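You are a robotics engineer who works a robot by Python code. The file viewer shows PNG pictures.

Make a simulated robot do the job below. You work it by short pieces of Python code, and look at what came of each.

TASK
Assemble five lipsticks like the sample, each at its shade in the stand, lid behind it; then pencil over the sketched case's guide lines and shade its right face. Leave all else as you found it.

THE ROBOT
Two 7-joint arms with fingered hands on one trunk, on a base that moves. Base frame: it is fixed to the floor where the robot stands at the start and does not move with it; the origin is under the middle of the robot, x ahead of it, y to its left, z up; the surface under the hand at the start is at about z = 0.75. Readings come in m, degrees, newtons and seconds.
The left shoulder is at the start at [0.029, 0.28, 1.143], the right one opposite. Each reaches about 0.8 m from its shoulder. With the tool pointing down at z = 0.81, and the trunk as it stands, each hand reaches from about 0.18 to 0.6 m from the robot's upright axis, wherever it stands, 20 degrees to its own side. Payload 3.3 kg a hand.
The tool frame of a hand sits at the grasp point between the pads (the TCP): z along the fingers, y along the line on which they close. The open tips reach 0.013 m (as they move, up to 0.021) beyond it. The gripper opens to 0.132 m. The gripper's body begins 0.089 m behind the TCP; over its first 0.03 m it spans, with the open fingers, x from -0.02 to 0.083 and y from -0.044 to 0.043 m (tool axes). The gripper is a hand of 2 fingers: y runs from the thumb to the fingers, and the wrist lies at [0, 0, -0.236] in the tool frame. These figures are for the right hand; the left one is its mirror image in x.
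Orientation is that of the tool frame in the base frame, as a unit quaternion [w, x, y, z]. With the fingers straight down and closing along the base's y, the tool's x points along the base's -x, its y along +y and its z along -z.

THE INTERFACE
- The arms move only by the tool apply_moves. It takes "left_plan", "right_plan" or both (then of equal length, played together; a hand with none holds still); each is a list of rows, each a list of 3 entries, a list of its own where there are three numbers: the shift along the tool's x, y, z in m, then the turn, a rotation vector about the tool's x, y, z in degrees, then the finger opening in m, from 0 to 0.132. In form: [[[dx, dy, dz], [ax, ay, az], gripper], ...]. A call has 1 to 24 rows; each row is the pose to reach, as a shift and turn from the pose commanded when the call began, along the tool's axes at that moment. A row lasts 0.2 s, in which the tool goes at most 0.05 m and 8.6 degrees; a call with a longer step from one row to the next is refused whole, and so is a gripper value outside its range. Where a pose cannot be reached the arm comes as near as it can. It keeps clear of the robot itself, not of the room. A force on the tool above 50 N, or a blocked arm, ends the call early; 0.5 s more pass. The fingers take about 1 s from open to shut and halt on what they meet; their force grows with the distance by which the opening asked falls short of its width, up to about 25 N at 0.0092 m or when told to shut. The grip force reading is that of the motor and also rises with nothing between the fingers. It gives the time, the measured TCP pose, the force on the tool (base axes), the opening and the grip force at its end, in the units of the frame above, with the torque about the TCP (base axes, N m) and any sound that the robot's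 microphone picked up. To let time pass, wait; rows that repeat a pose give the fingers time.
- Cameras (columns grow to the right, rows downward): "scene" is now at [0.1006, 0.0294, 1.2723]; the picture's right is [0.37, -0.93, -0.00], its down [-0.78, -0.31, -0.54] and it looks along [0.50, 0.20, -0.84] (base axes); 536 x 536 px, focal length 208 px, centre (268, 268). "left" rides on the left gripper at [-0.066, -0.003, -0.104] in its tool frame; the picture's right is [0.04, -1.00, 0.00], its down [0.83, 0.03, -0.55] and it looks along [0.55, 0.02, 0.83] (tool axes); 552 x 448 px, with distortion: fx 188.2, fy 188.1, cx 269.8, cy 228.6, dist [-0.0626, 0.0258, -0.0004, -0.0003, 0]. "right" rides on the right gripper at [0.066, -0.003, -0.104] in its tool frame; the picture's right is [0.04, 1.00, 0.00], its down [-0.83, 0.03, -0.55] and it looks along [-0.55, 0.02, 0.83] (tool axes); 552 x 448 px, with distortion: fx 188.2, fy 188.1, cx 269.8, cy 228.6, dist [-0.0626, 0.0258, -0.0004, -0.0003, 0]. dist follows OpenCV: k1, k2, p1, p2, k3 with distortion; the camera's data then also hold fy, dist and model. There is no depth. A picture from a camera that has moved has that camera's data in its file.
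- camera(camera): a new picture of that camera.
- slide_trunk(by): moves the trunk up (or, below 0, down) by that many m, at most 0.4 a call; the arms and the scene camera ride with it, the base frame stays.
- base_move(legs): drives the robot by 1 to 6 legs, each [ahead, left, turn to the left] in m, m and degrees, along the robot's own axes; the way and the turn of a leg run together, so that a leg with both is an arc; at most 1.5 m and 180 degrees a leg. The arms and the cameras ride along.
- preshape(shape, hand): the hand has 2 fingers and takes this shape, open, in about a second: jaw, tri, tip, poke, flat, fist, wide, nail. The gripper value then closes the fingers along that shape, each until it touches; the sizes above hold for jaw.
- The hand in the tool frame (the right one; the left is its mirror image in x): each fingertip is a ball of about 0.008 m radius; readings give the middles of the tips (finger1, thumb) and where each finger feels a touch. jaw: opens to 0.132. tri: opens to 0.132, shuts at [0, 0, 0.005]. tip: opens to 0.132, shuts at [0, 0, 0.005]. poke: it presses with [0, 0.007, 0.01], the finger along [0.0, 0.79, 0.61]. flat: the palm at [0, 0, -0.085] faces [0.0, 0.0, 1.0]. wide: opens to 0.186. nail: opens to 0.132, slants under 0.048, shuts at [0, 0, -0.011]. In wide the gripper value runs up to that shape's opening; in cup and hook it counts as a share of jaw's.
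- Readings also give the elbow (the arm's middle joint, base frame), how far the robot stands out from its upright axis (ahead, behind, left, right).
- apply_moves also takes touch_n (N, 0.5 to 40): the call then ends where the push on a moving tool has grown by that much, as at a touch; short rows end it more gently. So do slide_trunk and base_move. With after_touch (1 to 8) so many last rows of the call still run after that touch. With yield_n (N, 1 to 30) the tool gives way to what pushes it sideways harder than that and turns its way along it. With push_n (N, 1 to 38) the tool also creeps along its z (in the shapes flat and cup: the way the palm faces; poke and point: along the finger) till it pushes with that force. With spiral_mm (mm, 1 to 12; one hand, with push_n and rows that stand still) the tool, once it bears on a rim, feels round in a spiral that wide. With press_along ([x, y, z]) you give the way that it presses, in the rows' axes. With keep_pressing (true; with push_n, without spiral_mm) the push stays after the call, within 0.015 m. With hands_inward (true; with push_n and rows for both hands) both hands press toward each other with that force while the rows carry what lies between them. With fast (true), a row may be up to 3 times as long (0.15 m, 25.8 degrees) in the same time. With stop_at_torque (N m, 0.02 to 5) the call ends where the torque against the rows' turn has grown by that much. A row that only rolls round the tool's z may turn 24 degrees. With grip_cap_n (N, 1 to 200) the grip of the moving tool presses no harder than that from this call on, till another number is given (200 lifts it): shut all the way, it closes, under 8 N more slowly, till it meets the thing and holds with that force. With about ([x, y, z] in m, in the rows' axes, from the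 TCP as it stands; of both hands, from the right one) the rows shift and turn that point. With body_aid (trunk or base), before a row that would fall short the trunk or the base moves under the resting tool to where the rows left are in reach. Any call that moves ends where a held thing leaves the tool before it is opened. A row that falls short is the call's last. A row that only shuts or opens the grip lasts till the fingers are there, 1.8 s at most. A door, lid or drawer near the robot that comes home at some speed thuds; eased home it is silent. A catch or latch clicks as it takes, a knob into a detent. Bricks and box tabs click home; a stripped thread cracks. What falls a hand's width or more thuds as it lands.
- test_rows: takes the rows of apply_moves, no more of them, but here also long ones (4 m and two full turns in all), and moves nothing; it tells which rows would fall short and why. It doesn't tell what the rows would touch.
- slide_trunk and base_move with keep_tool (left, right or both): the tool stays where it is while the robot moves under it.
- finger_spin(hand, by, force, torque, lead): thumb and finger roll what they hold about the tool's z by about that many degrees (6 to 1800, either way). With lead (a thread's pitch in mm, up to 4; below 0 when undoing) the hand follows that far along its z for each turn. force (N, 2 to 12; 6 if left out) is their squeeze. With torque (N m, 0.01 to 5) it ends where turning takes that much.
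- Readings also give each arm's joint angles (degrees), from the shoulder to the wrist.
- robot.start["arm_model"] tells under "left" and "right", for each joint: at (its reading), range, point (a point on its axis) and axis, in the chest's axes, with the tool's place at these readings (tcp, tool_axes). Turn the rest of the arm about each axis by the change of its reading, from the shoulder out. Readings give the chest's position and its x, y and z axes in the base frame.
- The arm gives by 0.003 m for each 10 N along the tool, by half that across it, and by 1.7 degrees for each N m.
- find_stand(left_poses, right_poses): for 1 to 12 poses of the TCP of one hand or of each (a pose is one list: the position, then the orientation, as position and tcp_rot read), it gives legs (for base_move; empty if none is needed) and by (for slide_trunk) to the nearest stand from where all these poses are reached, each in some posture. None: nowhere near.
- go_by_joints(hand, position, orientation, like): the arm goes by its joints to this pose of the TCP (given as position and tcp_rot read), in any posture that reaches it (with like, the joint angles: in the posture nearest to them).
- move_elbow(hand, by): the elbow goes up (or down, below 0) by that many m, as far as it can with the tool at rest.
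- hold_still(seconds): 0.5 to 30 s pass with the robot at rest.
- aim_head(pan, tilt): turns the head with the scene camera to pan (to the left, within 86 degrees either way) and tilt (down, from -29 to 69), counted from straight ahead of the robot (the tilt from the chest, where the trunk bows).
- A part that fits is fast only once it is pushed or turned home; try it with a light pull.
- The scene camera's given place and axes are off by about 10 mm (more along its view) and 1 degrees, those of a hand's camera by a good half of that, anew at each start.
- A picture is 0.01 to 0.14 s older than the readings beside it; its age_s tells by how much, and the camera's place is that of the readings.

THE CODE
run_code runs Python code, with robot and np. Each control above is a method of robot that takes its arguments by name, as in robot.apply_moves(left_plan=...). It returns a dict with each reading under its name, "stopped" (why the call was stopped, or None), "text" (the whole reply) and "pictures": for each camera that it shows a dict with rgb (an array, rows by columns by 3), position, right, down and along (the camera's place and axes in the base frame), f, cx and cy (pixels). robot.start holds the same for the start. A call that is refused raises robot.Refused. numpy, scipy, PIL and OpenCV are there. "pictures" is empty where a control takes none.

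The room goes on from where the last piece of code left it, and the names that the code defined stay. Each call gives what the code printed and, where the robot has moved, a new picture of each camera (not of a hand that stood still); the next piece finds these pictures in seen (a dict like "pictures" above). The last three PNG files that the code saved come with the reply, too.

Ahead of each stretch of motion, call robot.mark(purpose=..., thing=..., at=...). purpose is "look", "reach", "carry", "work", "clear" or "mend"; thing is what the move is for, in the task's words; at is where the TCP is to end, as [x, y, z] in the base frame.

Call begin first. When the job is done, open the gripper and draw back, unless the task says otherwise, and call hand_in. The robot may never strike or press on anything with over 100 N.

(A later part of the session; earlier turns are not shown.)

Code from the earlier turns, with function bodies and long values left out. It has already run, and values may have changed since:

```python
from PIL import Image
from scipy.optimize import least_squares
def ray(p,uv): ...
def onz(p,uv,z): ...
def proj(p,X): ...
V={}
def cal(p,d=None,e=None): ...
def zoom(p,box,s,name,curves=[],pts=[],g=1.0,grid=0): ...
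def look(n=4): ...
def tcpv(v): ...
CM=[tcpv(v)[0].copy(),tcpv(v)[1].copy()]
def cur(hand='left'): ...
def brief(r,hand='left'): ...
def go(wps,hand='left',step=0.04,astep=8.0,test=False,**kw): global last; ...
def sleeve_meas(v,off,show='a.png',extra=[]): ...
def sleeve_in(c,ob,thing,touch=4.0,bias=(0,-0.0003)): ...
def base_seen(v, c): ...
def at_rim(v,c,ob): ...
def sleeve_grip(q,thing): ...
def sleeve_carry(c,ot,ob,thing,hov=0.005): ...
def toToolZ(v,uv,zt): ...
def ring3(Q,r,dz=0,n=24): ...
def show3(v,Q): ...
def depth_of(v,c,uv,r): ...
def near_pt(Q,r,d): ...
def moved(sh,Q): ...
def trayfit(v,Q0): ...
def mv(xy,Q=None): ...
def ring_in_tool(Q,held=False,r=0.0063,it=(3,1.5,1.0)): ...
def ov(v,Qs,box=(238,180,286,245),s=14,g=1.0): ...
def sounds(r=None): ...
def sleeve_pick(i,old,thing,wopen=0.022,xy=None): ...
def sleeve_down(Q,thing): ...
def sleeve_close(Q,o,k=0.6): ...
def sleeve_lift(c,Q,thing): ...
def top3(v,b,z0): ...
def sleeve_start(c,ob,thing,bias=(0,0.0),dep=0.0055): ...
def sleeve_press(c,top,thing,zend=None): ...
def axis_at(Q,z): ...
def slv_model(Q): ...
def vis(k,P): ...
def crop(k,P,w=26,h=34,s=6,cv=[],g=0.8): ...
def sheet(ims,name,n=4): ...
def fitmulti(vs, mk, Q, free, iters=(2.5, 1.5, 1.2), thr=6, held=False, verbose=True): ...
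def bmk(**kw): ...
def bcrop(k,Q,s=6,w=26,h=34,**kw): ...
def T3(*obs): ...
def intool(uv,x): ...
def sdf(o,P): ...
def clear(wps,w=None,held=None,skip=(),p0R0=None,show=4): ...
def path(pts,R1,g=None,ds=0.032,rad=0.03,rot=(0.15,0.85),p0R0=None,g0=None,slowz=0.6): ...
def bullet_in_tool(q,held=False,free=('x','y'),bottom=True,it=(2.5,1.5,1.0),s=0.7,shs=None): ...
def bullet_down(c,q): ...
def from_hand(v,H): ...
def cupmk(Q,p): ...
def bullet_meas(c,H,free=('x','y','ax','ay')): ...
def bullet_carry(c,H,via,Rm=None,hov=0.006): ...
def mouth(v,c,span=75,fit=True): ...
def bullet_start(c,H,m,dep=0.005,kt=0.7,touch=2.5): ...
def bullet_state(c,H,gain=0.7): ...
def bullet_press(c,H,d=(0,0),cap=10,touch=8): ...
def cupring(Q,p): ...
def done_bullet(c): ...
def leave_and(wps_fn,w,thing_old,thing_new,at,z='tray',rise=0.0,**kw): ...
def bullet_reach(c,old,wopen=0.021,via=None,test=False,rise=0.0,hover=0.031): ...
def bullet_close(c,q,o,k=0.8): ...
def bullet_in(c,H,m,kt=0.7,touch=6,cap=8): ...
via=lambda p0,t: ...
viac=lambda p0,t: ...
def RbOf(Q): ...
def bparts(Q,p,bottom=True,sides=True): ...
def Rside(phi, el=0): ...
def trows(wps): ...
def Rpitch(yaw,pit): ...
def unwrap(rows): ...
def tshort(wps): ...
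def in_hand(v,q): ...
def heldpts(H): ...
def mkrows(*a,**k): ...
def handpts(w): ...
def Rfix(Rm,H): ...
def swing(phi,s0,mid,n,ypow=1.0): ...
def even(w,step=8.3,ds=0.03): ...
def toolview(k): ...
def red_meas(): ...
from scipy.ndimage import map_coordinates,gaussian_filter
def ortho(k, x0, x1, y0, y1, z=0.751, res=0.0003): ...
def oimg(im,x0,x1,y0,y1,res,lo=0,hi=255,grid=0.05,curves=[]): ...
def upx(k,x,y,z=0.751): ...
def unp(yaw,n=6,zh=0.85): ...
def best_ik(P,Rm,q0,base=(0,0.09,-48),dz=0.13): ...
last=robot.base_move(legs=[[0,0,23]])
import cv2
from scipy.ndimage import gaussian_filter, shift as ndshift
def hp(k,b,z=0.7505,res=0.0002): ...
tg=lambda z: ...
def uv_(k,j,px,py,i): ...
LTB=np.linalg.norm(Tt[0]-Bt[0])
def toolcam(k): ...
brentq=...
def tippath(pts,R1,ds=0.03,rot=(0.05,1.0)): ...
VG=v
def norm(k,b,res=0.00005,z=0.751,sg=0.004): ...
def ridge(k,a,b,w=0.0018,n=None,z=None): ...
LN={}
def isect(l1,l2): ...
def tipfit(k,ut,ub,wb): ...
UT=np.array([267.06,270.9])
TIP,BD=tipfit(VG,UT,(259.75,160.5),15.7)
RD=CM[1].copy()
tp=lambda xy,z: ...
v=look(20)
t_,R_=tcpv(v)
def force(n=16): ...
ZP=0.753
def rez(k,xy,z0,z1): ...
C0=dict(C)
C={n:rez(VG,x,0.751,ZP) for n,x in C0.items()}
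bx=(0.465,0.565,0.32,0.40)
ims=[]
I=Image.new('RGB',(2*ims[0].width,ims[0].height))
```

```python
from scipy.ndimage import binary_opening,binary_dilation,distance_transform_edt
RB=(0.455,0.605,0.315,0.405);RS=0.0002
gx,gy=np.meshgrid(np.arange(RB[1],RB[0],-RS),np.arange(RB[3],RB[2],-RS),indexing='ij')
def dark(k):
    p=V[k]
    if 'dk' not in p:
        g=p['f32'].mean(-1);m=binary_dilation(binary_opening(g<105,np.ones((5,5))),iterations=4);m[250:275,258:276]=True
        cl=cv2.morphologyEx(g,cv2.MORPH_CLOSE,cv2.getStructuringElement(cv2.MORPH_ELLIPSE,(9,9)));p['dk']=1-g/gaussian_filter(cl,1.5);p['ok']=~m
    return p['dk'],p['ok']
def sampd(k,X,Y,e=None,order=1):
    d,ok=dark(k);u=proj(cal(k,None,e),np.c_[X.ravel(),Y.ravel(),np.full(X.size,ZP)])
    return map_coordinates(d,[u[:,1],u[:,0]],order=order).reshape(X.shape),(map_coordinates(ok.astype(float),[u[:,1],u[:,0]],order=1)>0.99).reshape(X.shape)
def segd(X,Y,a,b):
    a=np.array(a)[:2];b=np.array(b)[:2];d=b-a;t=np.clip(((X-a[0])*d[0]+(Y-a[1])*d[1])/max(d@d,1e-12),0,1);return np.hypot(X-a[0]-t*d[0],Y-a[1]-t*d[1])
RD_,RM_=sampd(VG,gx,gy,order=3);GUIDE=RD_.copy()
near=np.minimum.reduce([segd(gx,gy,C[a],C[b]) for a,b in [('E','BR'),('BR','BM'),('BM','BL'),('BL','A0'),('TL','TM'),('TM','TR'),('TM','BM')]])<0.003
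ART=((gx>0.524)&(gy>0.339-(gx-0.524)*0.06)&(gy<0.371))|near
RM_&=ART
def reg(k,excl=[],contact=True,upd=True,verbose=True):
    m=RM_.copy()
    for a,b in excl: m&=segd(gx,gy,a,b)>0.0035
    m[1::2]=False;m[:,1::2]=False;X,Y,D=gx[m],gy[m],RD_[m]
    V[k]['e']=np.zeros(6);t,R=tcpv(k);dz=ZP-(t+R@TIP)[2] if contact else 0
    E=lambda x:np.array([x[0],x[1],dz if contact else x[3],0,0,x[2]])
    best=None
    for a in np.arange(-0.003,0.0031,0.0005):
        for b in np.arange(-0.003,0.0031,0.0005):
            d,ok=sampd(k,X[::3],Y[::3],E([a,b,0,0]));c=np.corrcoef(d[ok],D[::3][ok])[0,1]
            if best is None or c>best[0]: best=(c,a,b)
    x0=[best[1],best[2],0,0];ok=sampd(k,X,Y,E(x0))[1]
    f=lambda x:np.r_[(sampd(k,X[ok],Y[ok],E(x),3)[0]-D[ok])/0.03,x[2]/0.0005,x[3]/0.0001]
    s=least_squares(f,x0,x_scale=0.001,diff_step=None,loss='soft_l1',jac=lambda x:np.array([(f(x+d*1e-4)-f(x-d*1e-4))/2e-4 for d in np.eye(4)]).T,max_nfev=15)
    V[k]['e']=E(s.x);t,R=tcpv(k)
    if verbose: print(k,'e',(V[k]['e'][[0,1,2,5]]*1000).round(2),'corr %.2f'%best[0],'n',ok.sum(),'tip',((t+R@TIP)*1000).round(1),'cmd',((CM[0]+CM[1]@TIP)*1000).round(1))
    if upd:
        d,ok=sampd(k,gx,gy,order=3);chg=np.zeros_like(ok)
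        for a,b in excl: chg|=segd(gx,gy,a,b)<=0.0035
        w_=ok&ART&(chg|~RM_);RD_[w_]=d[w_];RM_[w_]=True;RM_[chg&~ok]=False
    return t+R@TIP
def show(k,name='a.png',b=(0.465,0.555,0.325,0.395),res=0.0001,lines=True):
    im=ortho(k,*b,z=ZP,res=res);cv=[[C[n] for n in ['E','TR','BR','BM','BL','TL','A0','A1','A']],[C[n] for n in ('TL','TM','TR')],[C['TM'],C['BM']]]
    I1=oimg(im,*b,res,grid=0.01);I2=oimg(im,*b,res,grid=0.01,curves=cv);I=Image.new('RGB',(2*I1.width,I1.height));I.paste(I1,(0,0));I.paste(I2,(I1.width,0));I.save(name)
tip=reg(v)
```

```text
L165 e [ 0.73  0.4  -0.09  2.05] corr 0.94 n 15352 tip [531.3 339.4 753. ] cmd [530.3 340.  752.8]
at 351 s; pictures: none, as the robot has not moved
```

```python
def corr(tip,g=0.5):
    d=tip-(CM[0]+CM[1]@TIP);d[2]=0;CM[0]=CM[0]+g*d
def stroke(pts,z,ds=0.0025,still=2,guard=4.0,first=None):
    # pts in the paper frame, pencil point at commanded height z
    w=[];p=(CM[0]+CM[1]@TIP)[:2]
    for i,q in enumerate(pts):
        n=max(1,int(np.ceil(np.linalg.norm(np.array(q)-p)/ds-1e-6)));n=max(n,first) if (first and i==0) else n
        w.append((tp(q,z(q) if callable(z) else z),RD,0.0,n));p=np.array(q)
    if still: w.append((None,None,0.0,still))
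    return go(w,touch_n=guard)
corr(tip,0.6)
ZD=0.7523
MR_=(C['TR']+C['BR'])/2
robot.mark(purpose='work',thing='guide lines of the sketched case',at=tp(C['BR'],ZD).tolist())
stroke([C['E'],C['TR'],MR_],ZD,first=2,still=3);print(last['text'])
v=look(20);tip=reg(v,[(C['E'],MR_)]);show(v);zoom(v,(190,190,340,340),7,'b.png')
```

```text
t 355.1 p [0.5127, 0.3296, 0.782] yaw -55.6 F [2.0, -0.2, 1.5] w 0.0 gf 15.5  [[0.0015, 0.0011, -0.0065], [-0.0004, -0.0049, -0.006]]
time: 355.1
left_position: [0.5127, 0.3296, 0.782]
left_tcp_rot: [0.511, 0.379, 0.725, -0.265]
left_contact_force: [2.0, -0.2, 1.5]
left_mean force: [1.24, 0.08, 2.66]
left_ft_torque: [0.03, -0.01, -0.03]
left_gripper_width: 0.0
left_gripper_force: 15.5
left_shape: nail
left_fingertips: [[0.0002, 0.0059, -0.0112], [0.0, -0.01, -0.0119]]
left_touch: [[0.0015, 0.0011, -0.0065], [-0.0004, -0.0049, -0.006]]
left_joint angles: [-7.5, 48.0, -29.1, 57.9, -0.6, 44.0, 126.8]
left_elbow: [0.2181, 0.5301, 1.0773]
right_position: [0.3019, -0.1839, 1.0468]
right_tcp_rot: [-0.001, 0.213, 0.977, 0.0]
right_contact_force: [0.2, -0.1, -1.1]
right_mean force: [-0.27, 0.02, -0.11]
right_ft_torque: [-0.02, 0.0, 0.02]
right_gripper_width: 0.1321
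right_gripper_force: 0.1
right_shape: jaw
right_fingertips: [[0.0001, 0.0741, 0.0049], [-0.0003, -0.074, 0.0056]]
right_joint angles: [108.8, 11.1, -101.1, 92.5, -81.8, 17.6, 80.9]
right_elbow: [0.1439, -0.3164, 1.3728]
left joints allow a turn about the tool's z of: [360.0, -110.0]
trunk travel left (down, up): [-0.565, 0.196]
robot x, y, heading: [-0.0034, 0.0926, -24.3]
stands out: [0.431, 0.294, 0.603, 0.366]
chest position: [0.0056, 0.0907, 1.2825]
chest axes: [[0.9097, -0.4151, -0.0113], [0.4151, 0.9098, -0.0016], [0.0109, -0.0033, 0.9999]]
head pan, tilt: [22.0, 57.3]
L166 e [1.27 0.7  0.3  0.17] corr 0.22 n 10809 tip [503.8 342.1 753. ] cmd [503.  342.3 752.3]
at 355 s; pictures: scene, left, a.png, b.png
```

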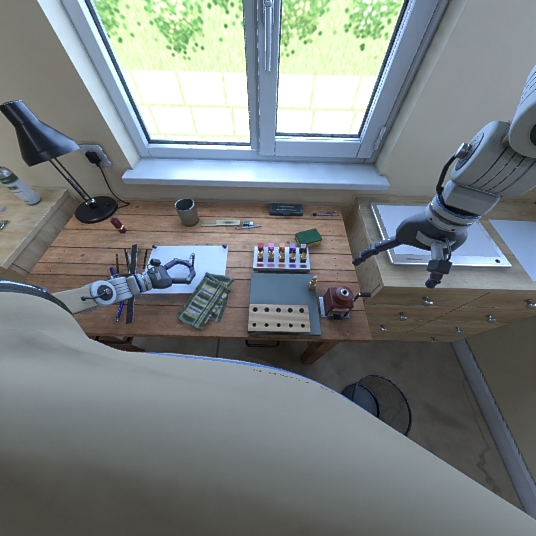

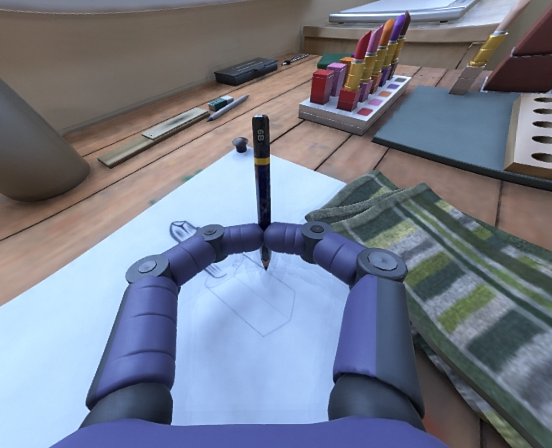

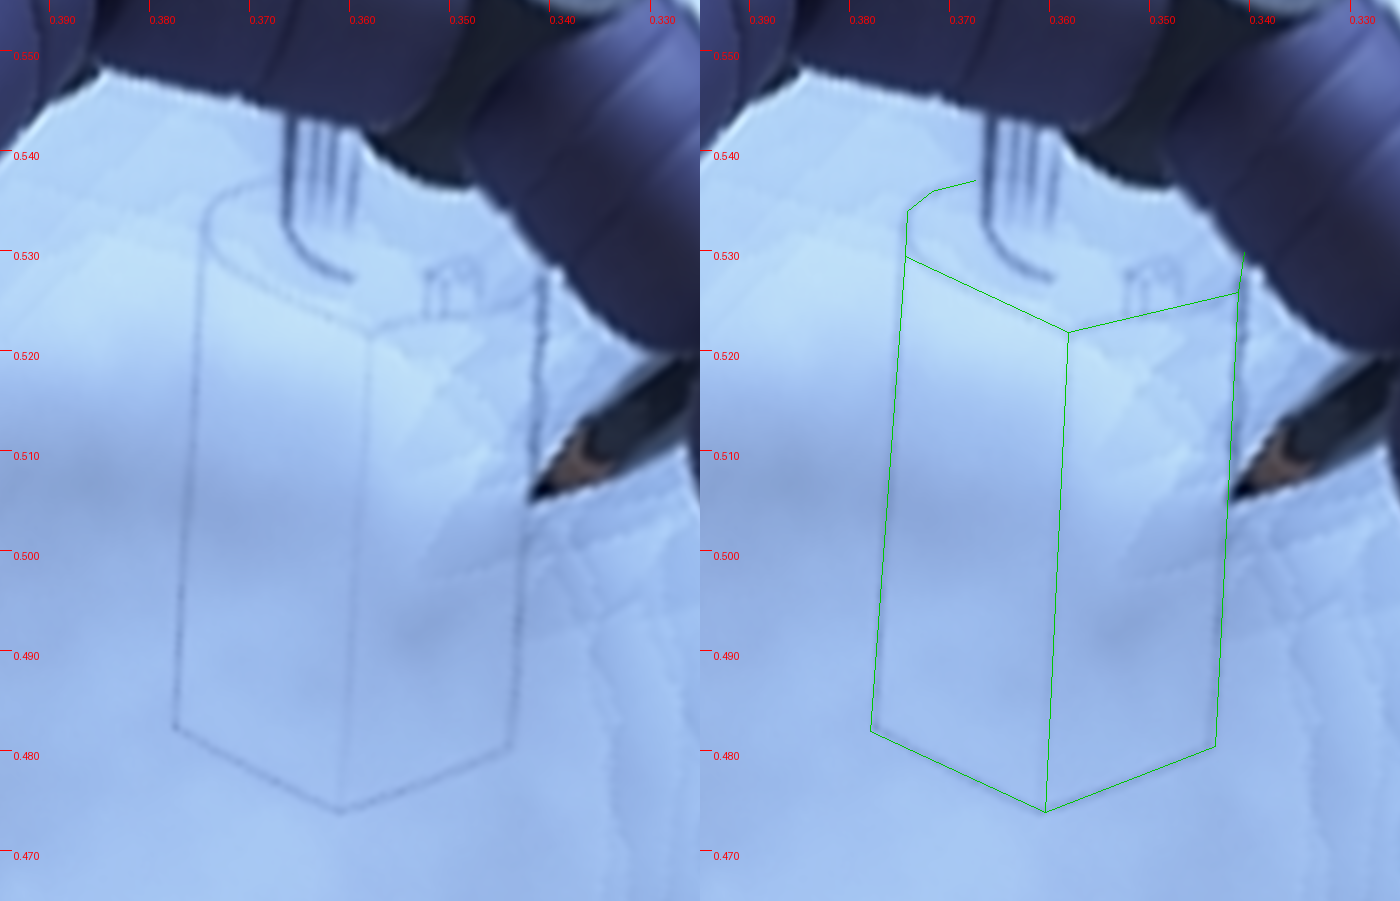

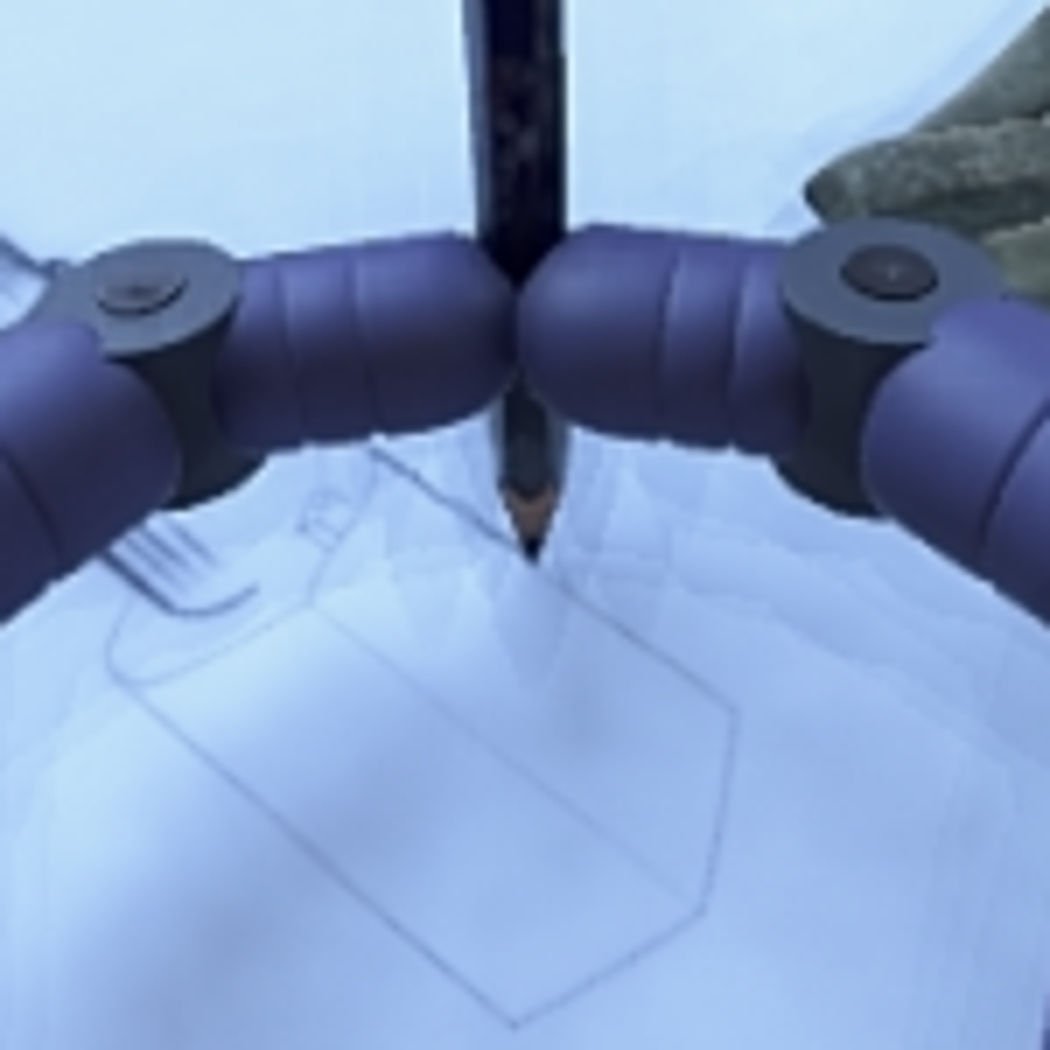

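```python
e_=V[v]['e'].copy();v=look(100);V[v]['e']=e_;VG2=v
b4=(0.510,0.550,0.330,0.385)
g=norm(v,b4,z=ZP);oimg(g[...,None].repeat(3,-1),*b4,0.00005,lo=0.7,hi=1.01,grid=0.005).save('a.png')
bx=(0.465,0.615,0.32,0.40)
g=norm(v,bx,res=0.00014,z=ZP);oimg(g[...,None].repeat(3,-1),*bx,0.00014,lo=0.7,hi=1.01,grid=0.01).save('b.png')
zoom(v,(160,205,280,305),9,'c.png')
```

```text
at 355 s; pictures: a.png, b.png, c.png
```

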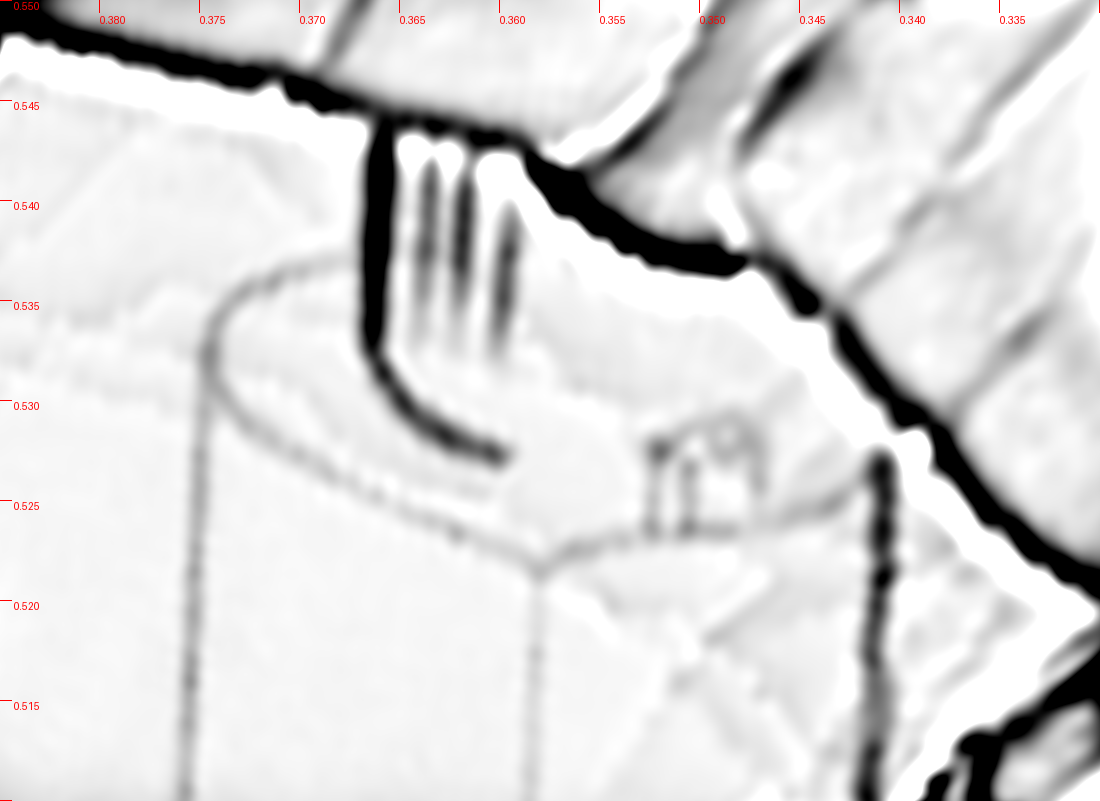

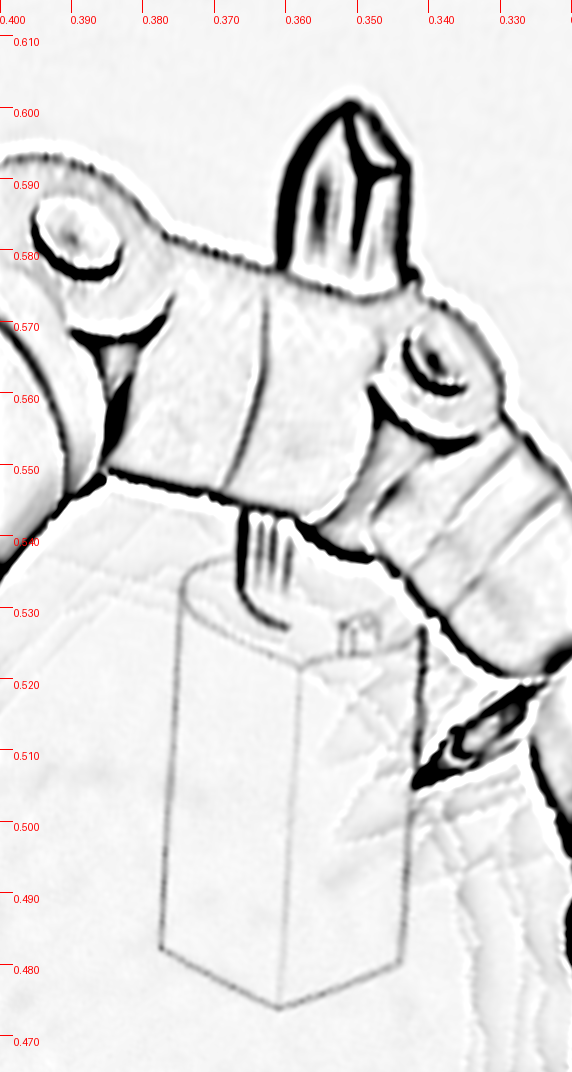

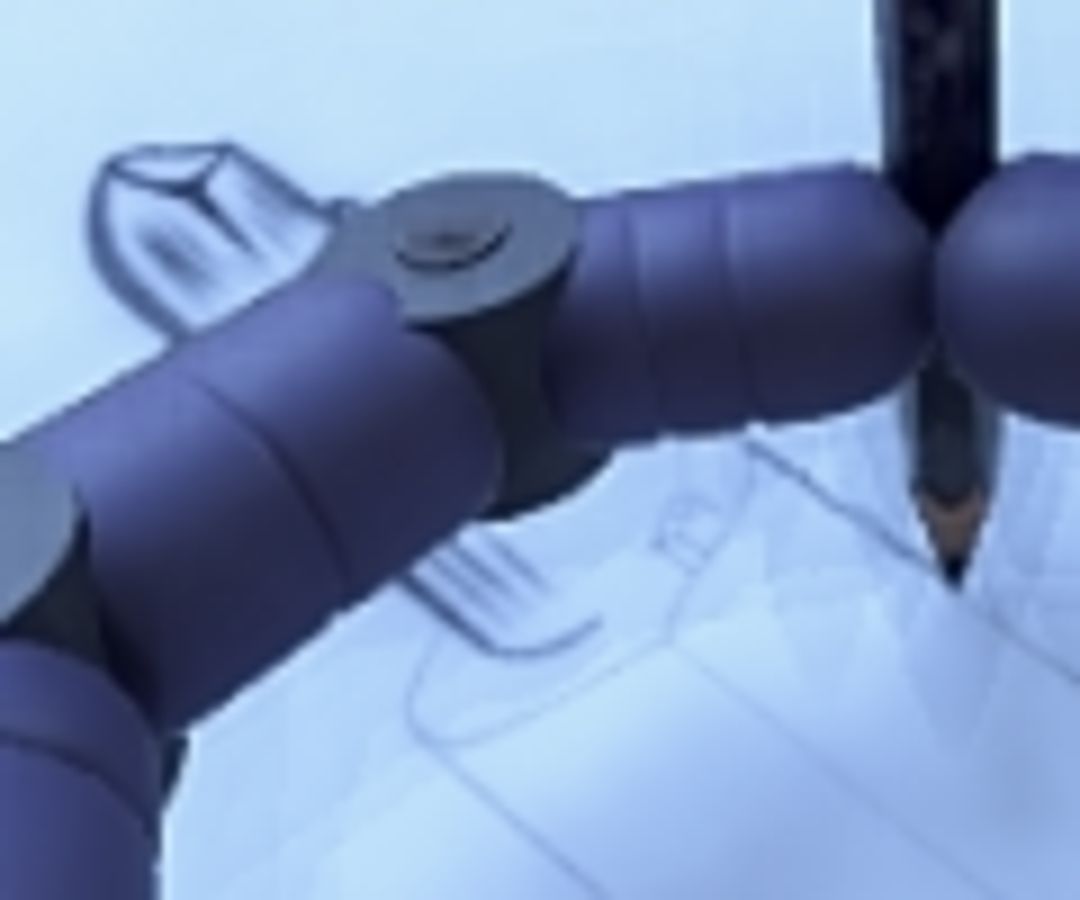

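```python
def patch(k,u,box=(-7,7,-15,1)):
    xs,ys=np.meshgrid(np.arange(box[0],box[1]+.1,0.5),np.arange(box[2],box[3]+.1,0.5));g=V[k]['f32']
    return np.stack([map_coordinates(g[...,c],[ys+u[1],xs+u[0]],order=3) for c in range(3)],-1),xs,ys
TPL,xs_,ys_=patch('L165',UT);WM=(np.abs(xs_)<=np.minimum(1.6-ys_*0.33,5.5))&(ys_>-11)
def tippx(k):
    def f(x):
        P=patch(k,x[:2])[0];return ((P*x[2]+x[3]-TPL)[WM]).ravel()
    b=min(((np.abs(f([UT[0]+a,UT[1]+c,1,0])).sum(),a,c) for a in np.arange(-4,4.1,1) for c in np.arange(-3,3.1,1)))
    s=least_squares(f,[UT[0]+b[1],UT[1]+b[2],1,0],diff_step=None,loss='soft_l1',f_scale=10,jac=lambda x:np.array([(f(x+d*0.02)-f(x-d*0.02))/0.04 for d in np.eye(4)]).T);return s.x[:2]
for k in (VG,'L165',v): print(k,tippx(k))
print('tip on paper',onz(cal(v),tippx(v),ZP))
def fitseg(k,a,b,w=0.0012):
    r,t,nn=ridge(k,a,b,w);s=least_squares(lambda x:(x[0]+x[1]*r[:,0]-r[:,1]),[0,0],loss='cauchy',f_scale=0.0002).x;L=np.linalg.norm(np.array(b)-a)
    print('res',((r[:,1]-s[0]-s[1]*r[:,0])*1000).round(1),'depth',r[:,2].mean().round(1),'fwhm',(np.median(r[:,3])*1000).round(2));return (np.array(a)+nn*s[0],np.array(b)+nn*(s[0]+s[1]*L))
sh=lambda a,b,m=0.0015:(a+(b-a)/np.linalg.norm(b-a)*m,b-(b-a)/np.linalg.norm(b-a)*m)
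L2={n:fitseg(v,*sh(C[a],C[b])) for n,(a,b) in {'L':('BL','TL'),'M':('BM','TM'),'BLv':('BL','BM'),'BRv':('BM','BR')}.items()}
L2['R']=fitseg(v,np.array([0.482,0.3433]),np.array([0.502,0.3423]))
print('drawn',fitseg(v,np.array([0.508,0.3418]),np.array([0.526,0.341])))
print('sleeve',fitseg(v,np.array([0.533,0.3663]),np.array([0.541,0.366])))
print(L2)
C['BL']=isect(L2['L'],L2['BLv']);C['BR']=isect(L2['R'],L2['BRv']);C['BM']=isect(L2['BLv'],L2['BRv']);print(C['BL'],C['BM'],C['BR'],isect(L2['M'],L2['BRv']))
px=lambda a,b:np.array([0.550-b*0.00005,0.385-a*0.00005])
RIM_L=[px(210,358),px(216,325),px(240,296),px(290,272),px(352,260)]
RIM_F=[px(210,358),px(220,395),px(250,428),px(320,470),px(420,518),px(540,570),px(600,543),px(680,531),px(760,527),px(830,507),px(875,475)]
C['TL']=RIM_L[0];C['TM']=px(540,570);C['TR']=px(879,470)
CURV=lambda:[[C['TR'],C['BR'],C['BM'],C['BL']]+RIM_L,RIM_F,[C['TM'],C['BM']]]
g=norm(v,(0.465,0.545,0.33,0.39),res=0.00008,z=ZP);oimg(g[...,None].repeat(3,-1),0.465,0.545,0.33,0.39,0.00008,lo=0.7,hi=1.01,grid=0.01,curves=CURV()).save('a.png')
```

```text
L164 [267.0313 270.8399]
L165 [267.06 270.9 ]
L167 [265.8252 270.407 ]
tip on paper [0.5047 0.3423 0.753 ]
res [-0.  -0.1 -0.   0.   0.   0.1  0.1  0.1  0.1  0.1  0.  -0.1 -0.  -0.1 -0.1 -0.1 -0.  -0.   0.   0.   0.   0.1] depth 14.8 fwhm 1.1
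res [ 0.1  0.  -0.1 -0.1 -0.1 -0.  -0.1  0.   0.   0.   0.1  0.1  0.   0.1  0.  -0.  -0.1 -0.1 -0.1 -0.   0.   0. ] depth 5.7 fwhm 1.13
res [ 0.1 -0.  -0.  -0.  -0.1  0.  -0.   0.1] depth 14.2 fwhm 1.15
res [ 0.1  0.  -0.  -0.1 -0.   0.   0.1] depth 12.6 fwhm 1.1
res [ 0.1 -0.  -0.1 -0.   0.   0.  -0.   0.1  0.  -0.1] depth 15.3 fwhm 1.22
res [ 0.   0.  -0.1 -0.2  0.1  0.1 -0.1 -0.   0. ] depth 35.7 fwhm 1.25
drawn (array([0.508 , 0.3418]), array([0.526 , 0.3407]))
res [-0.  0.  0. -0.] depth 70.9 fwhm 1.3
sleeve (array([0.533 , 0.3664]), array([0.541 , 0.3661]))
{'L': (array([0.4833, 0.3776]), array([0.5278, 0.3749])), 'M': (array([0.4752, 0.3609]), array([0.5202, 0.358 ])), 'BLv': (array([0.4815, 0.3764]), array([0.474 , 0.3619])), 'BRv': (array([0.4743, 0.359 ]), array([0.4798, 0.3448])), 'R': (array([0.482 , 0.3438]), array([0.502 , 0.3426]))}
[0.4822 0.3777] [0.4736 0.361 ] [0.4802 0.3439] [0.4736 0.361 ]
at 355 s; pictures: a.png
```

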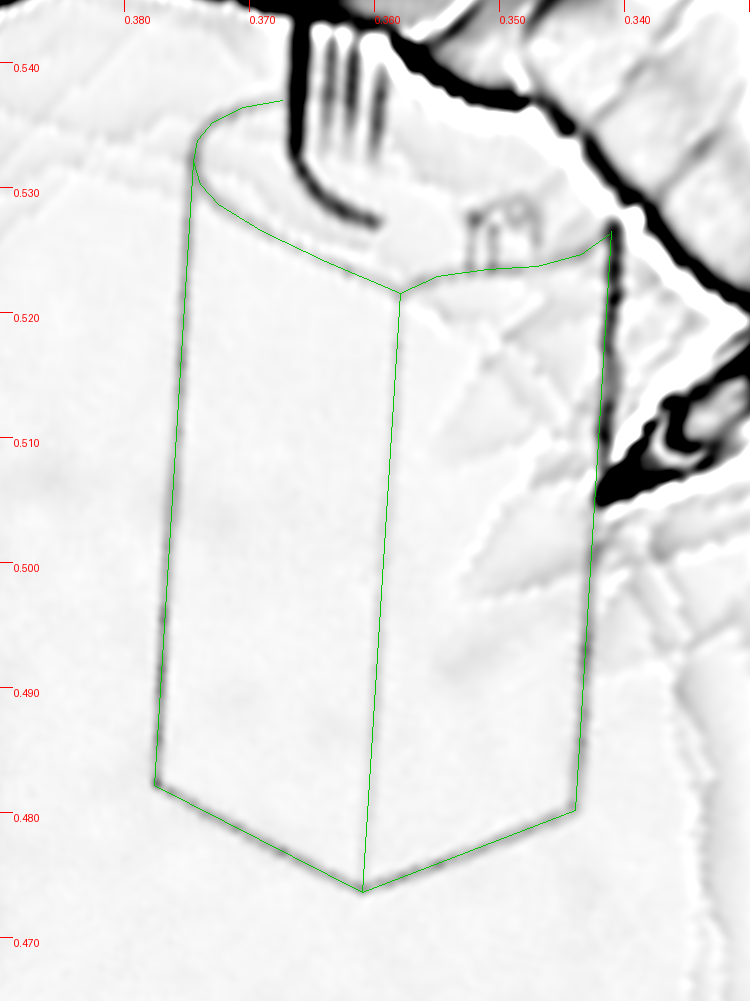

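```python
RD_,RM_=sampd(VG2,gx,gy,order=3);GUIDE2=RD_.copy();GOK=RM_.copy()
near=np.minimum.reduce([segd(gx,gy,a,b) for c in CURV() for a,b in zip(c[:-1],c[1:])])<0.003
ART=((gx>0.524)&(gy>0.339-(gx-0.524)*0.06)&(gy<0.371))|near;RM_&=ART
def show(k,name='a.png',b=(0.465,0.555,0.325,0.395),res=0.00011):
    im=ortho(k,*b,z=ZP,res=res);I1=oimg(im,*b,res,grid=0.01);g=norm(k,b,res=res,z=ZP)
    I2=oimg(g[...,None].repeat(3,-1),*b,res,lo=0.5,hi=1.01,grid=0.01,curves=CURV());I=Image.new('RGB',(2*I1.width,I1.height));I.paste(I1,(0,0));I.paste(I2,(I1.width,0));I.save(name)
def lead(pts,L=0.0015,ds=0.0028):
    # commanded points for the point to follow the polyline pts (it starts at pts[0]); one point per row
    out=[];pts=[np.array(p) for p in pts];prev=(CM[0]+CM[1]@TIP)[:2]
    for a,b in zip(pts[:-1],pts[1:]):
        d=(b-a)/np.linalg.norm(b-a);s=a+L*d
        if np.linalg.norm(s-prev)>0.0009: out.append(s)
        n=max(1,int(np.ceil(np.linalg.norm(b-a)/ds-0.2)));out+=[s+(b-a)*i/n for i in range(1,n+1)];prev=out[-1]
    return out
def draw(P,z,still=0,guard=4.0):
    w=[(tp(q,z(q) if callable(z) else z),RD,0.0,1) for q in P]+[(None,None,0.0,1)]*still
    assert len(w)<=24,len(w)
    r=go(w,touch_n=guard);print('   mean F',r.get('left_mean force'),sounds());return r
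def after(segs,n=16,name='a.png'):
    global v,tip
    v=look(n);reg(v,segs);u=tippx(v);tip=onz(cal(v),u,ZP);print('   tip px',u.round(2),'on paper',(tip*1000).round(1),'lag',((tip-CM[0]-CM[1]@TIP)*1000).round(1));show(v,name)
t0=np.array([0.5047,0.3424]);ZD=0.7522
P=lead([t0,C['BR'],C['BM']]);print(len(P))
robot.mark(purpose='work',thing='guide lines of the sketched case',at=tp(C['BM'],ZD).tolist())
draw(P,ZD,still=3);after([(t0,C['BR']),(C['BR'],C['BM'])])
```

```text
17
t 359.2 p [0.4832, 0.3495, 0.7836] yaw -55.3 F [0.5, -0.1, 0.5] w 0.0 gf 15.3  [[0.0001, 0.0017, -0.0061], [-0.001, -0.0047, -0.006]]
   mean F [0.04, -0.51, 0.48] []
L168 e [ 0.84 -0.01 -0.93  1.28] corr 0.72 n 11543 tip [473.1 362.6 753. ] cmd [473.  362.4 752.2]
   tip px [265.98 270.32] on paper [474.  362.6 753. ] lag [0.9 0.2 0.8]
at 359 s; pictures: scene, left, a.png
```

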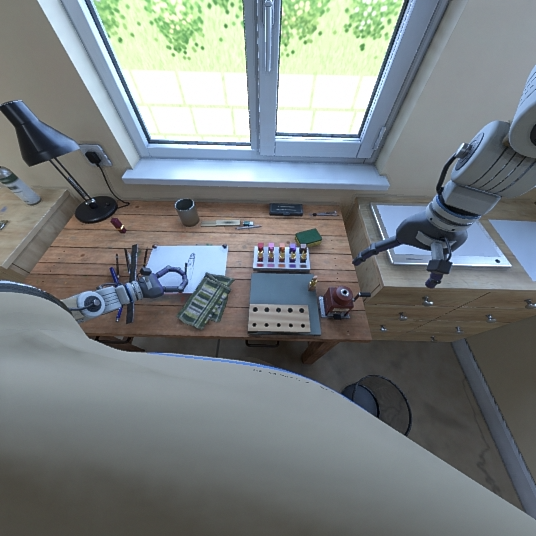

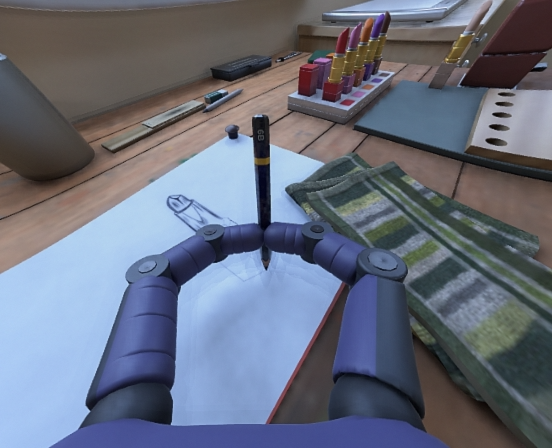

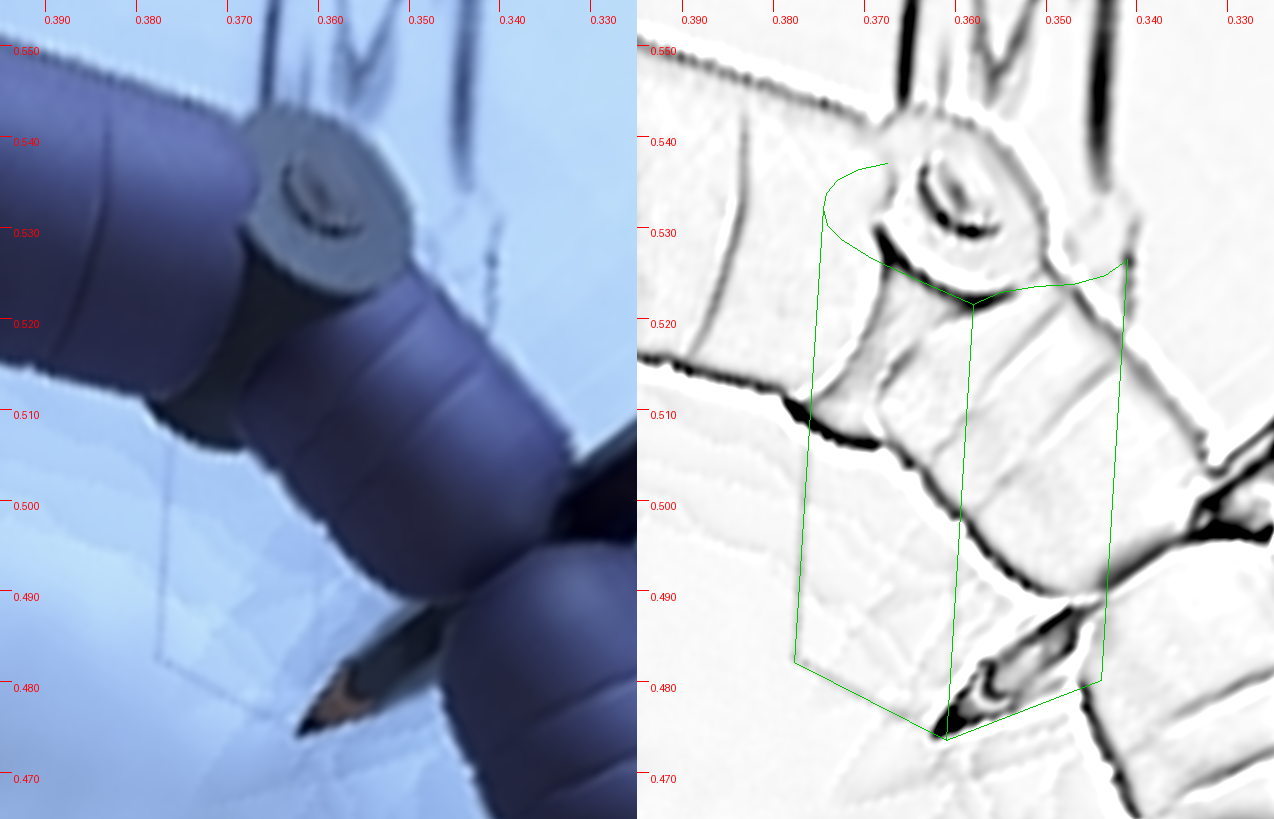

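```python
def ctip(): return CM[0]+CM[1]@TIP
def land(depth=0.004,n=14,t=1.5):
    c=ctip();go([(tp(c[:2],c[2]-depth),RD,0.0,n)],touch_n=t)
    CM[0]=np.r_[tp(c[:2],0)[:2],CM[0][2]];print('   cmd tip',(ctip()*1000).round(1))
def pdraw(P,F=3.0,still=0,pre=0,keep=True,**kw):
    global last
    p0,R0=cur();z=ctip()[2];P=[ctip()[:2]]*pre+list(P);P=P+[P[-1]]*still;assert len(P)<=24,len(P)
    rows=[[(R0.T@(tp(q,z)-p0)).tolist(),[0,0,0],0.0] for q in P]
    last=robot.apply_moves(left_plan=rows,push_n=F,press_along=(R0.T@np.array([0,0,-1.])).tolist(),keep_pressing=keep,**kw);brief(last)
    if not last['stopped']: CM[0]=np.r_[tp(P[-1],z)[:2],last['left_position'][2]]
    print('   mean F',last.get('left_mean force'),'meas-cmd',((np.array(last['left_position'])-CM[0])*1000).round(1));return last
TIP=TIP+np.array([0,0.0008,0.0003]);CM[0]=CM[0]  # the point's new seat in the pinch
print(proj(toolcam(v),TIP),ctip())
robot.mark(purpose='work',thing='guide lines of the sketched case',at=tp(C['BL'],ZP).tolist())
land()
t0=np.array([0.4742,0.3623]);P=lead([t0,C['BL']],ds=0.002);print(len(P))
pdraw(P,3.0,still=3,pre=1);after([(t0,C['BL'])])
```

```text
[[265.9349 270.6172]] [0.4739 0.3626 0.7521]
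t 360.6 p [0.4836, 0.3494, 0.7834] yaw -54.8 F [-0.2, 0.2, 0.8] w 0.0 gf 14.4 STOP stopped in row 4 (left hand): the force on the tool changed by as much as w [[0.0, 0.0013, -0.0058], [0.0002, -0.0056, -0.0059]]
   cmd tip [473.9 362.6 751.8]
10
t 363.6 p [0.4928, 0.3655, 0.7808] yaw -55.1 F [-0.4, -0.9, 2.0] w 0.0 gf 14.7  [[-0.0009, 0.0016, -0.006], [0.0001, -0.0048, -0.0051]]
   mean F [-0.5, -0.68, 2.48] meas-cmd [-0.7 -0.5  0. ]
L169 e [-0.21  0.62  0.93 -0.59] corr 0.80 n 17682 tip [482.3 378.5 753. ] cmd [482.9 379.  751.1]
   tip px [267.03 271.57] on paper [481.3 378.7 753. ] lag [-1.6 -0.3  1.9]
at 364 s; pictures: scene, left, a.png
```

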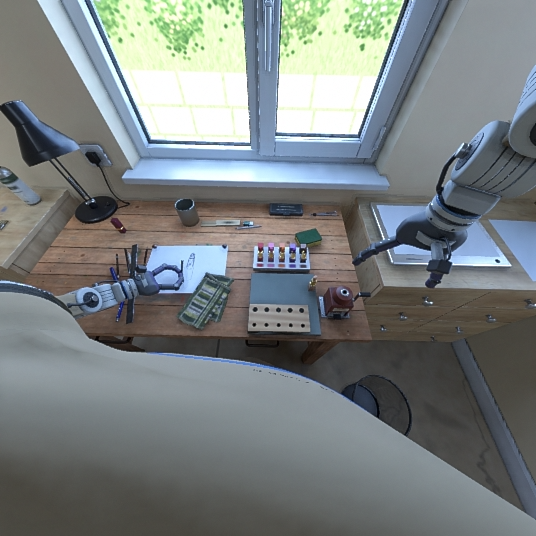

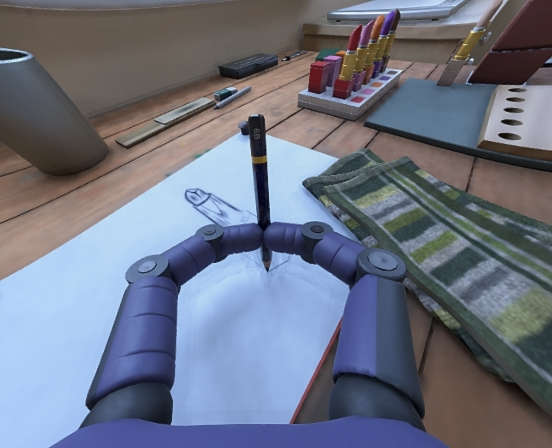

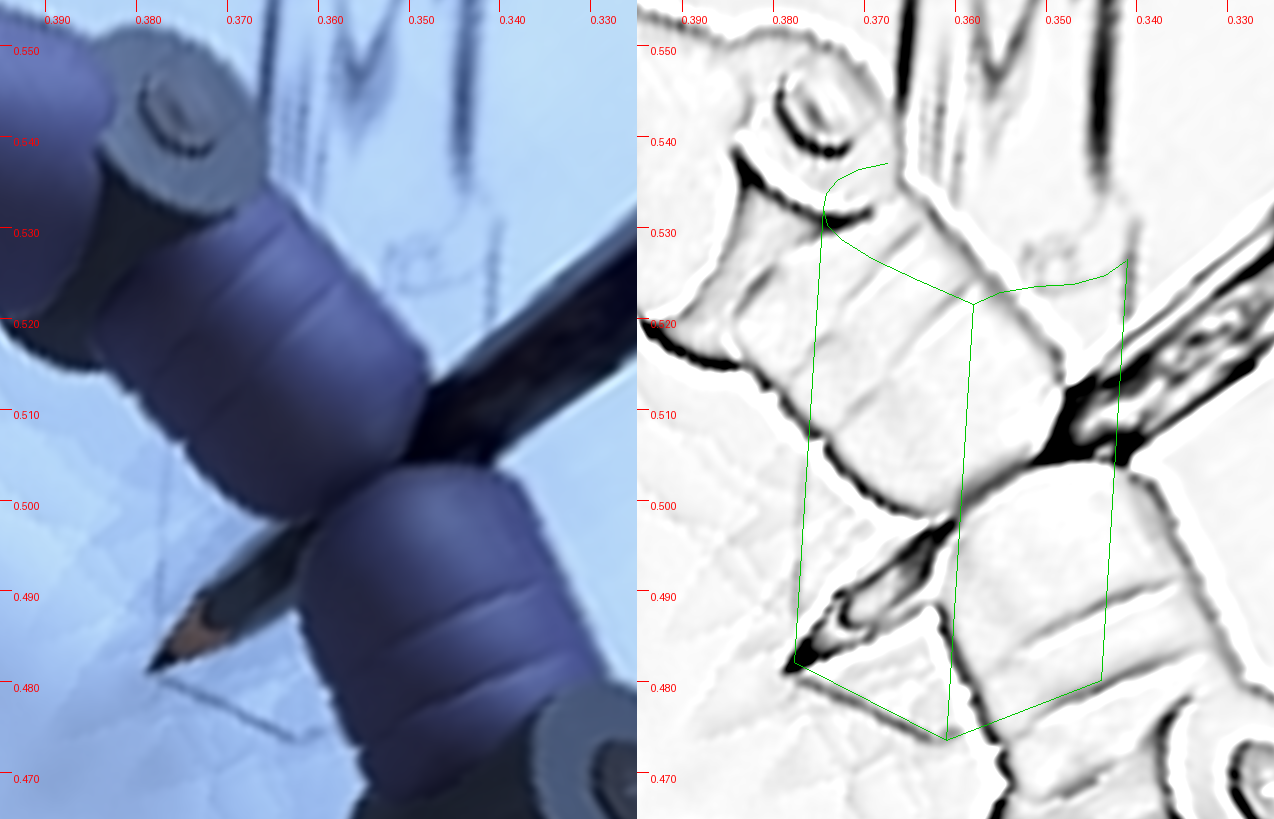

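```python
def bandpx(k):
    g=V[k]['f32'][140:180,245:275];y=np.clip(np.minimum(g[...,0],g[...,1])-g[...,2]-25,0,None);y[y<0.3*y.max()]=0
    yy,xx=np.mgrid[140:180,245:275];return np.array([(xx*y).sum(),(yy*y).sum()])/y.sum()
ks=[VG,'L165','L167','L168','L169']
for k in ks: print(k,tippx(k).round(2),bandpx(k).round(2))
I=Image.new('RGB',(1200,1110))
for i,k in enumerate(ks): I.paste(zoom(k,(243,100,283,285),6,None,g=0.7),(240*i,0))
I.save('a.png')
```

```text
L164 [267.03 270.84] [260.09 161.2 ]
L165 [267.06 270.9 ] [260.03 160.95]
L167 [265.83 270.41] [261.68 160.84]
L168 [265.98 270.32] [261.88 160.81]
L169 [267.03 271.57] [260.06 159.31]
at 364 s; pictures: a.png
```

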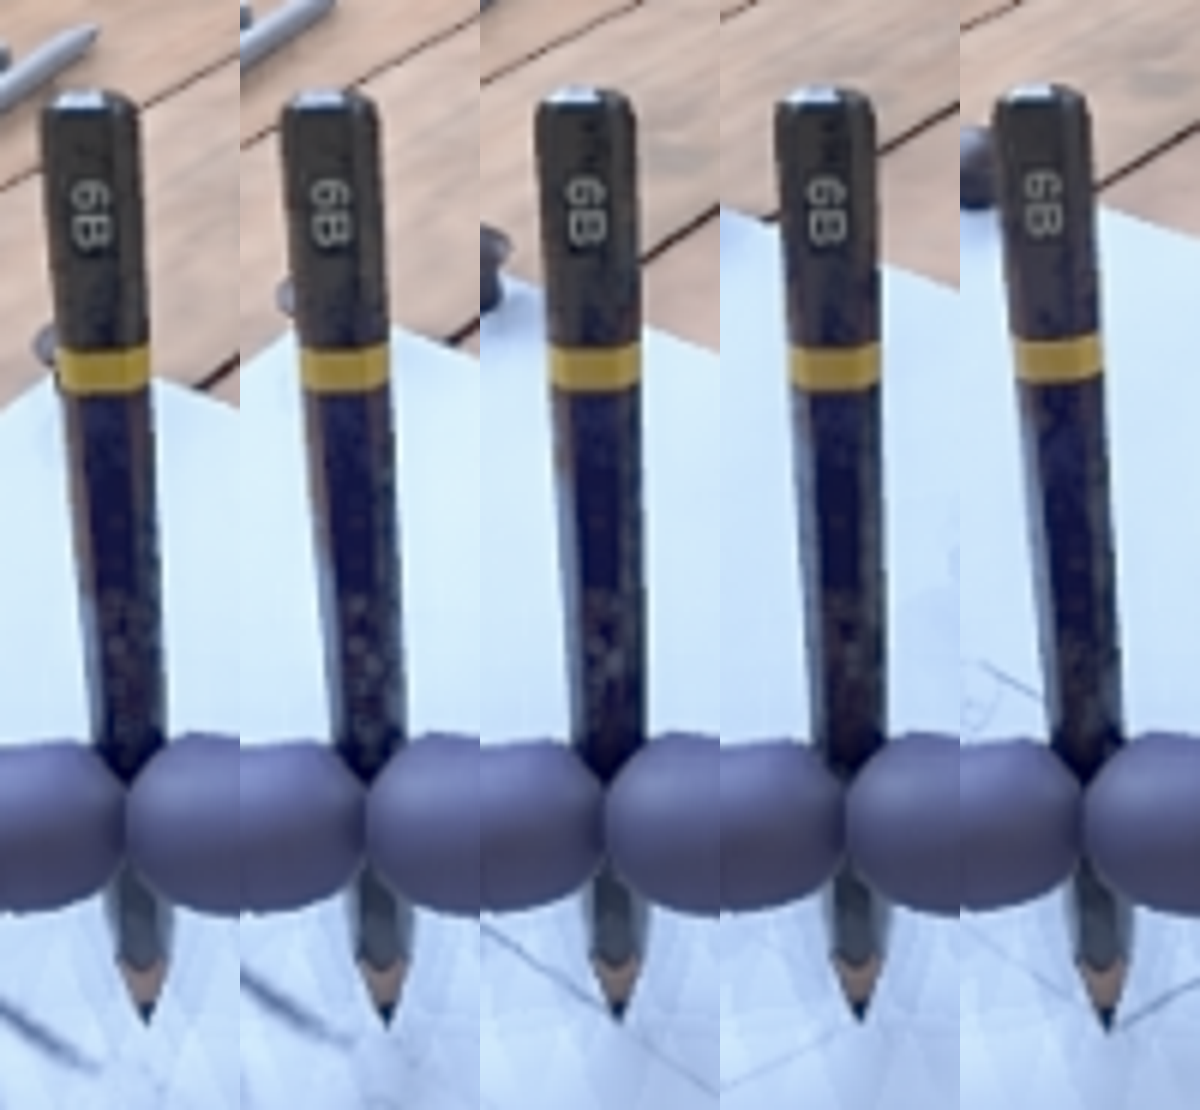

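```python
t0=np.array([0.4825,0.3776]);P=lead([t0,C['TL']],L=0.0022,ds=0.0025);print(len(P))
robot.mark(purpose='work',thing='guide lines of the sketched case',at=tp(C['TL'],ZP).tolist())
pdraw(P,2.8,still=3,grip_cap_n=22);after([(C['BL'],C['TL'])],n=30);print(bandpx(v),last['left_fingertips'])
```

```text
21
t 368.6 p [0.5444, 0.3611, 0.7805] yaw -55.0 F [0.1, 0.1, 2.1] w 0.0 gf 22.0  [[-0.0026, 0.0004, -0.0058], [-0.0004, -0.0038, -0.0058]]
   mean F [-0.82, -0.05, 2.73] meas-cmd [-0.5 -0.3  0. ]
L170 e [-1.84  0.82  2.19  8.05] corr 0.83 n 9343 tip [532.  374.7 753. ] cmd [534.3 374.4 750.8]
   tip px [266.85 274.07] on paper [529.9 376.5 753. ] lag [-4.4  2.2  2.2]
[258.0902 157.9948] [[0.0002, 0.0059, -0.0112], [0.0002, -0.0091, -0.0119]]
at 369 s; pictures: scene, left, a.png
```

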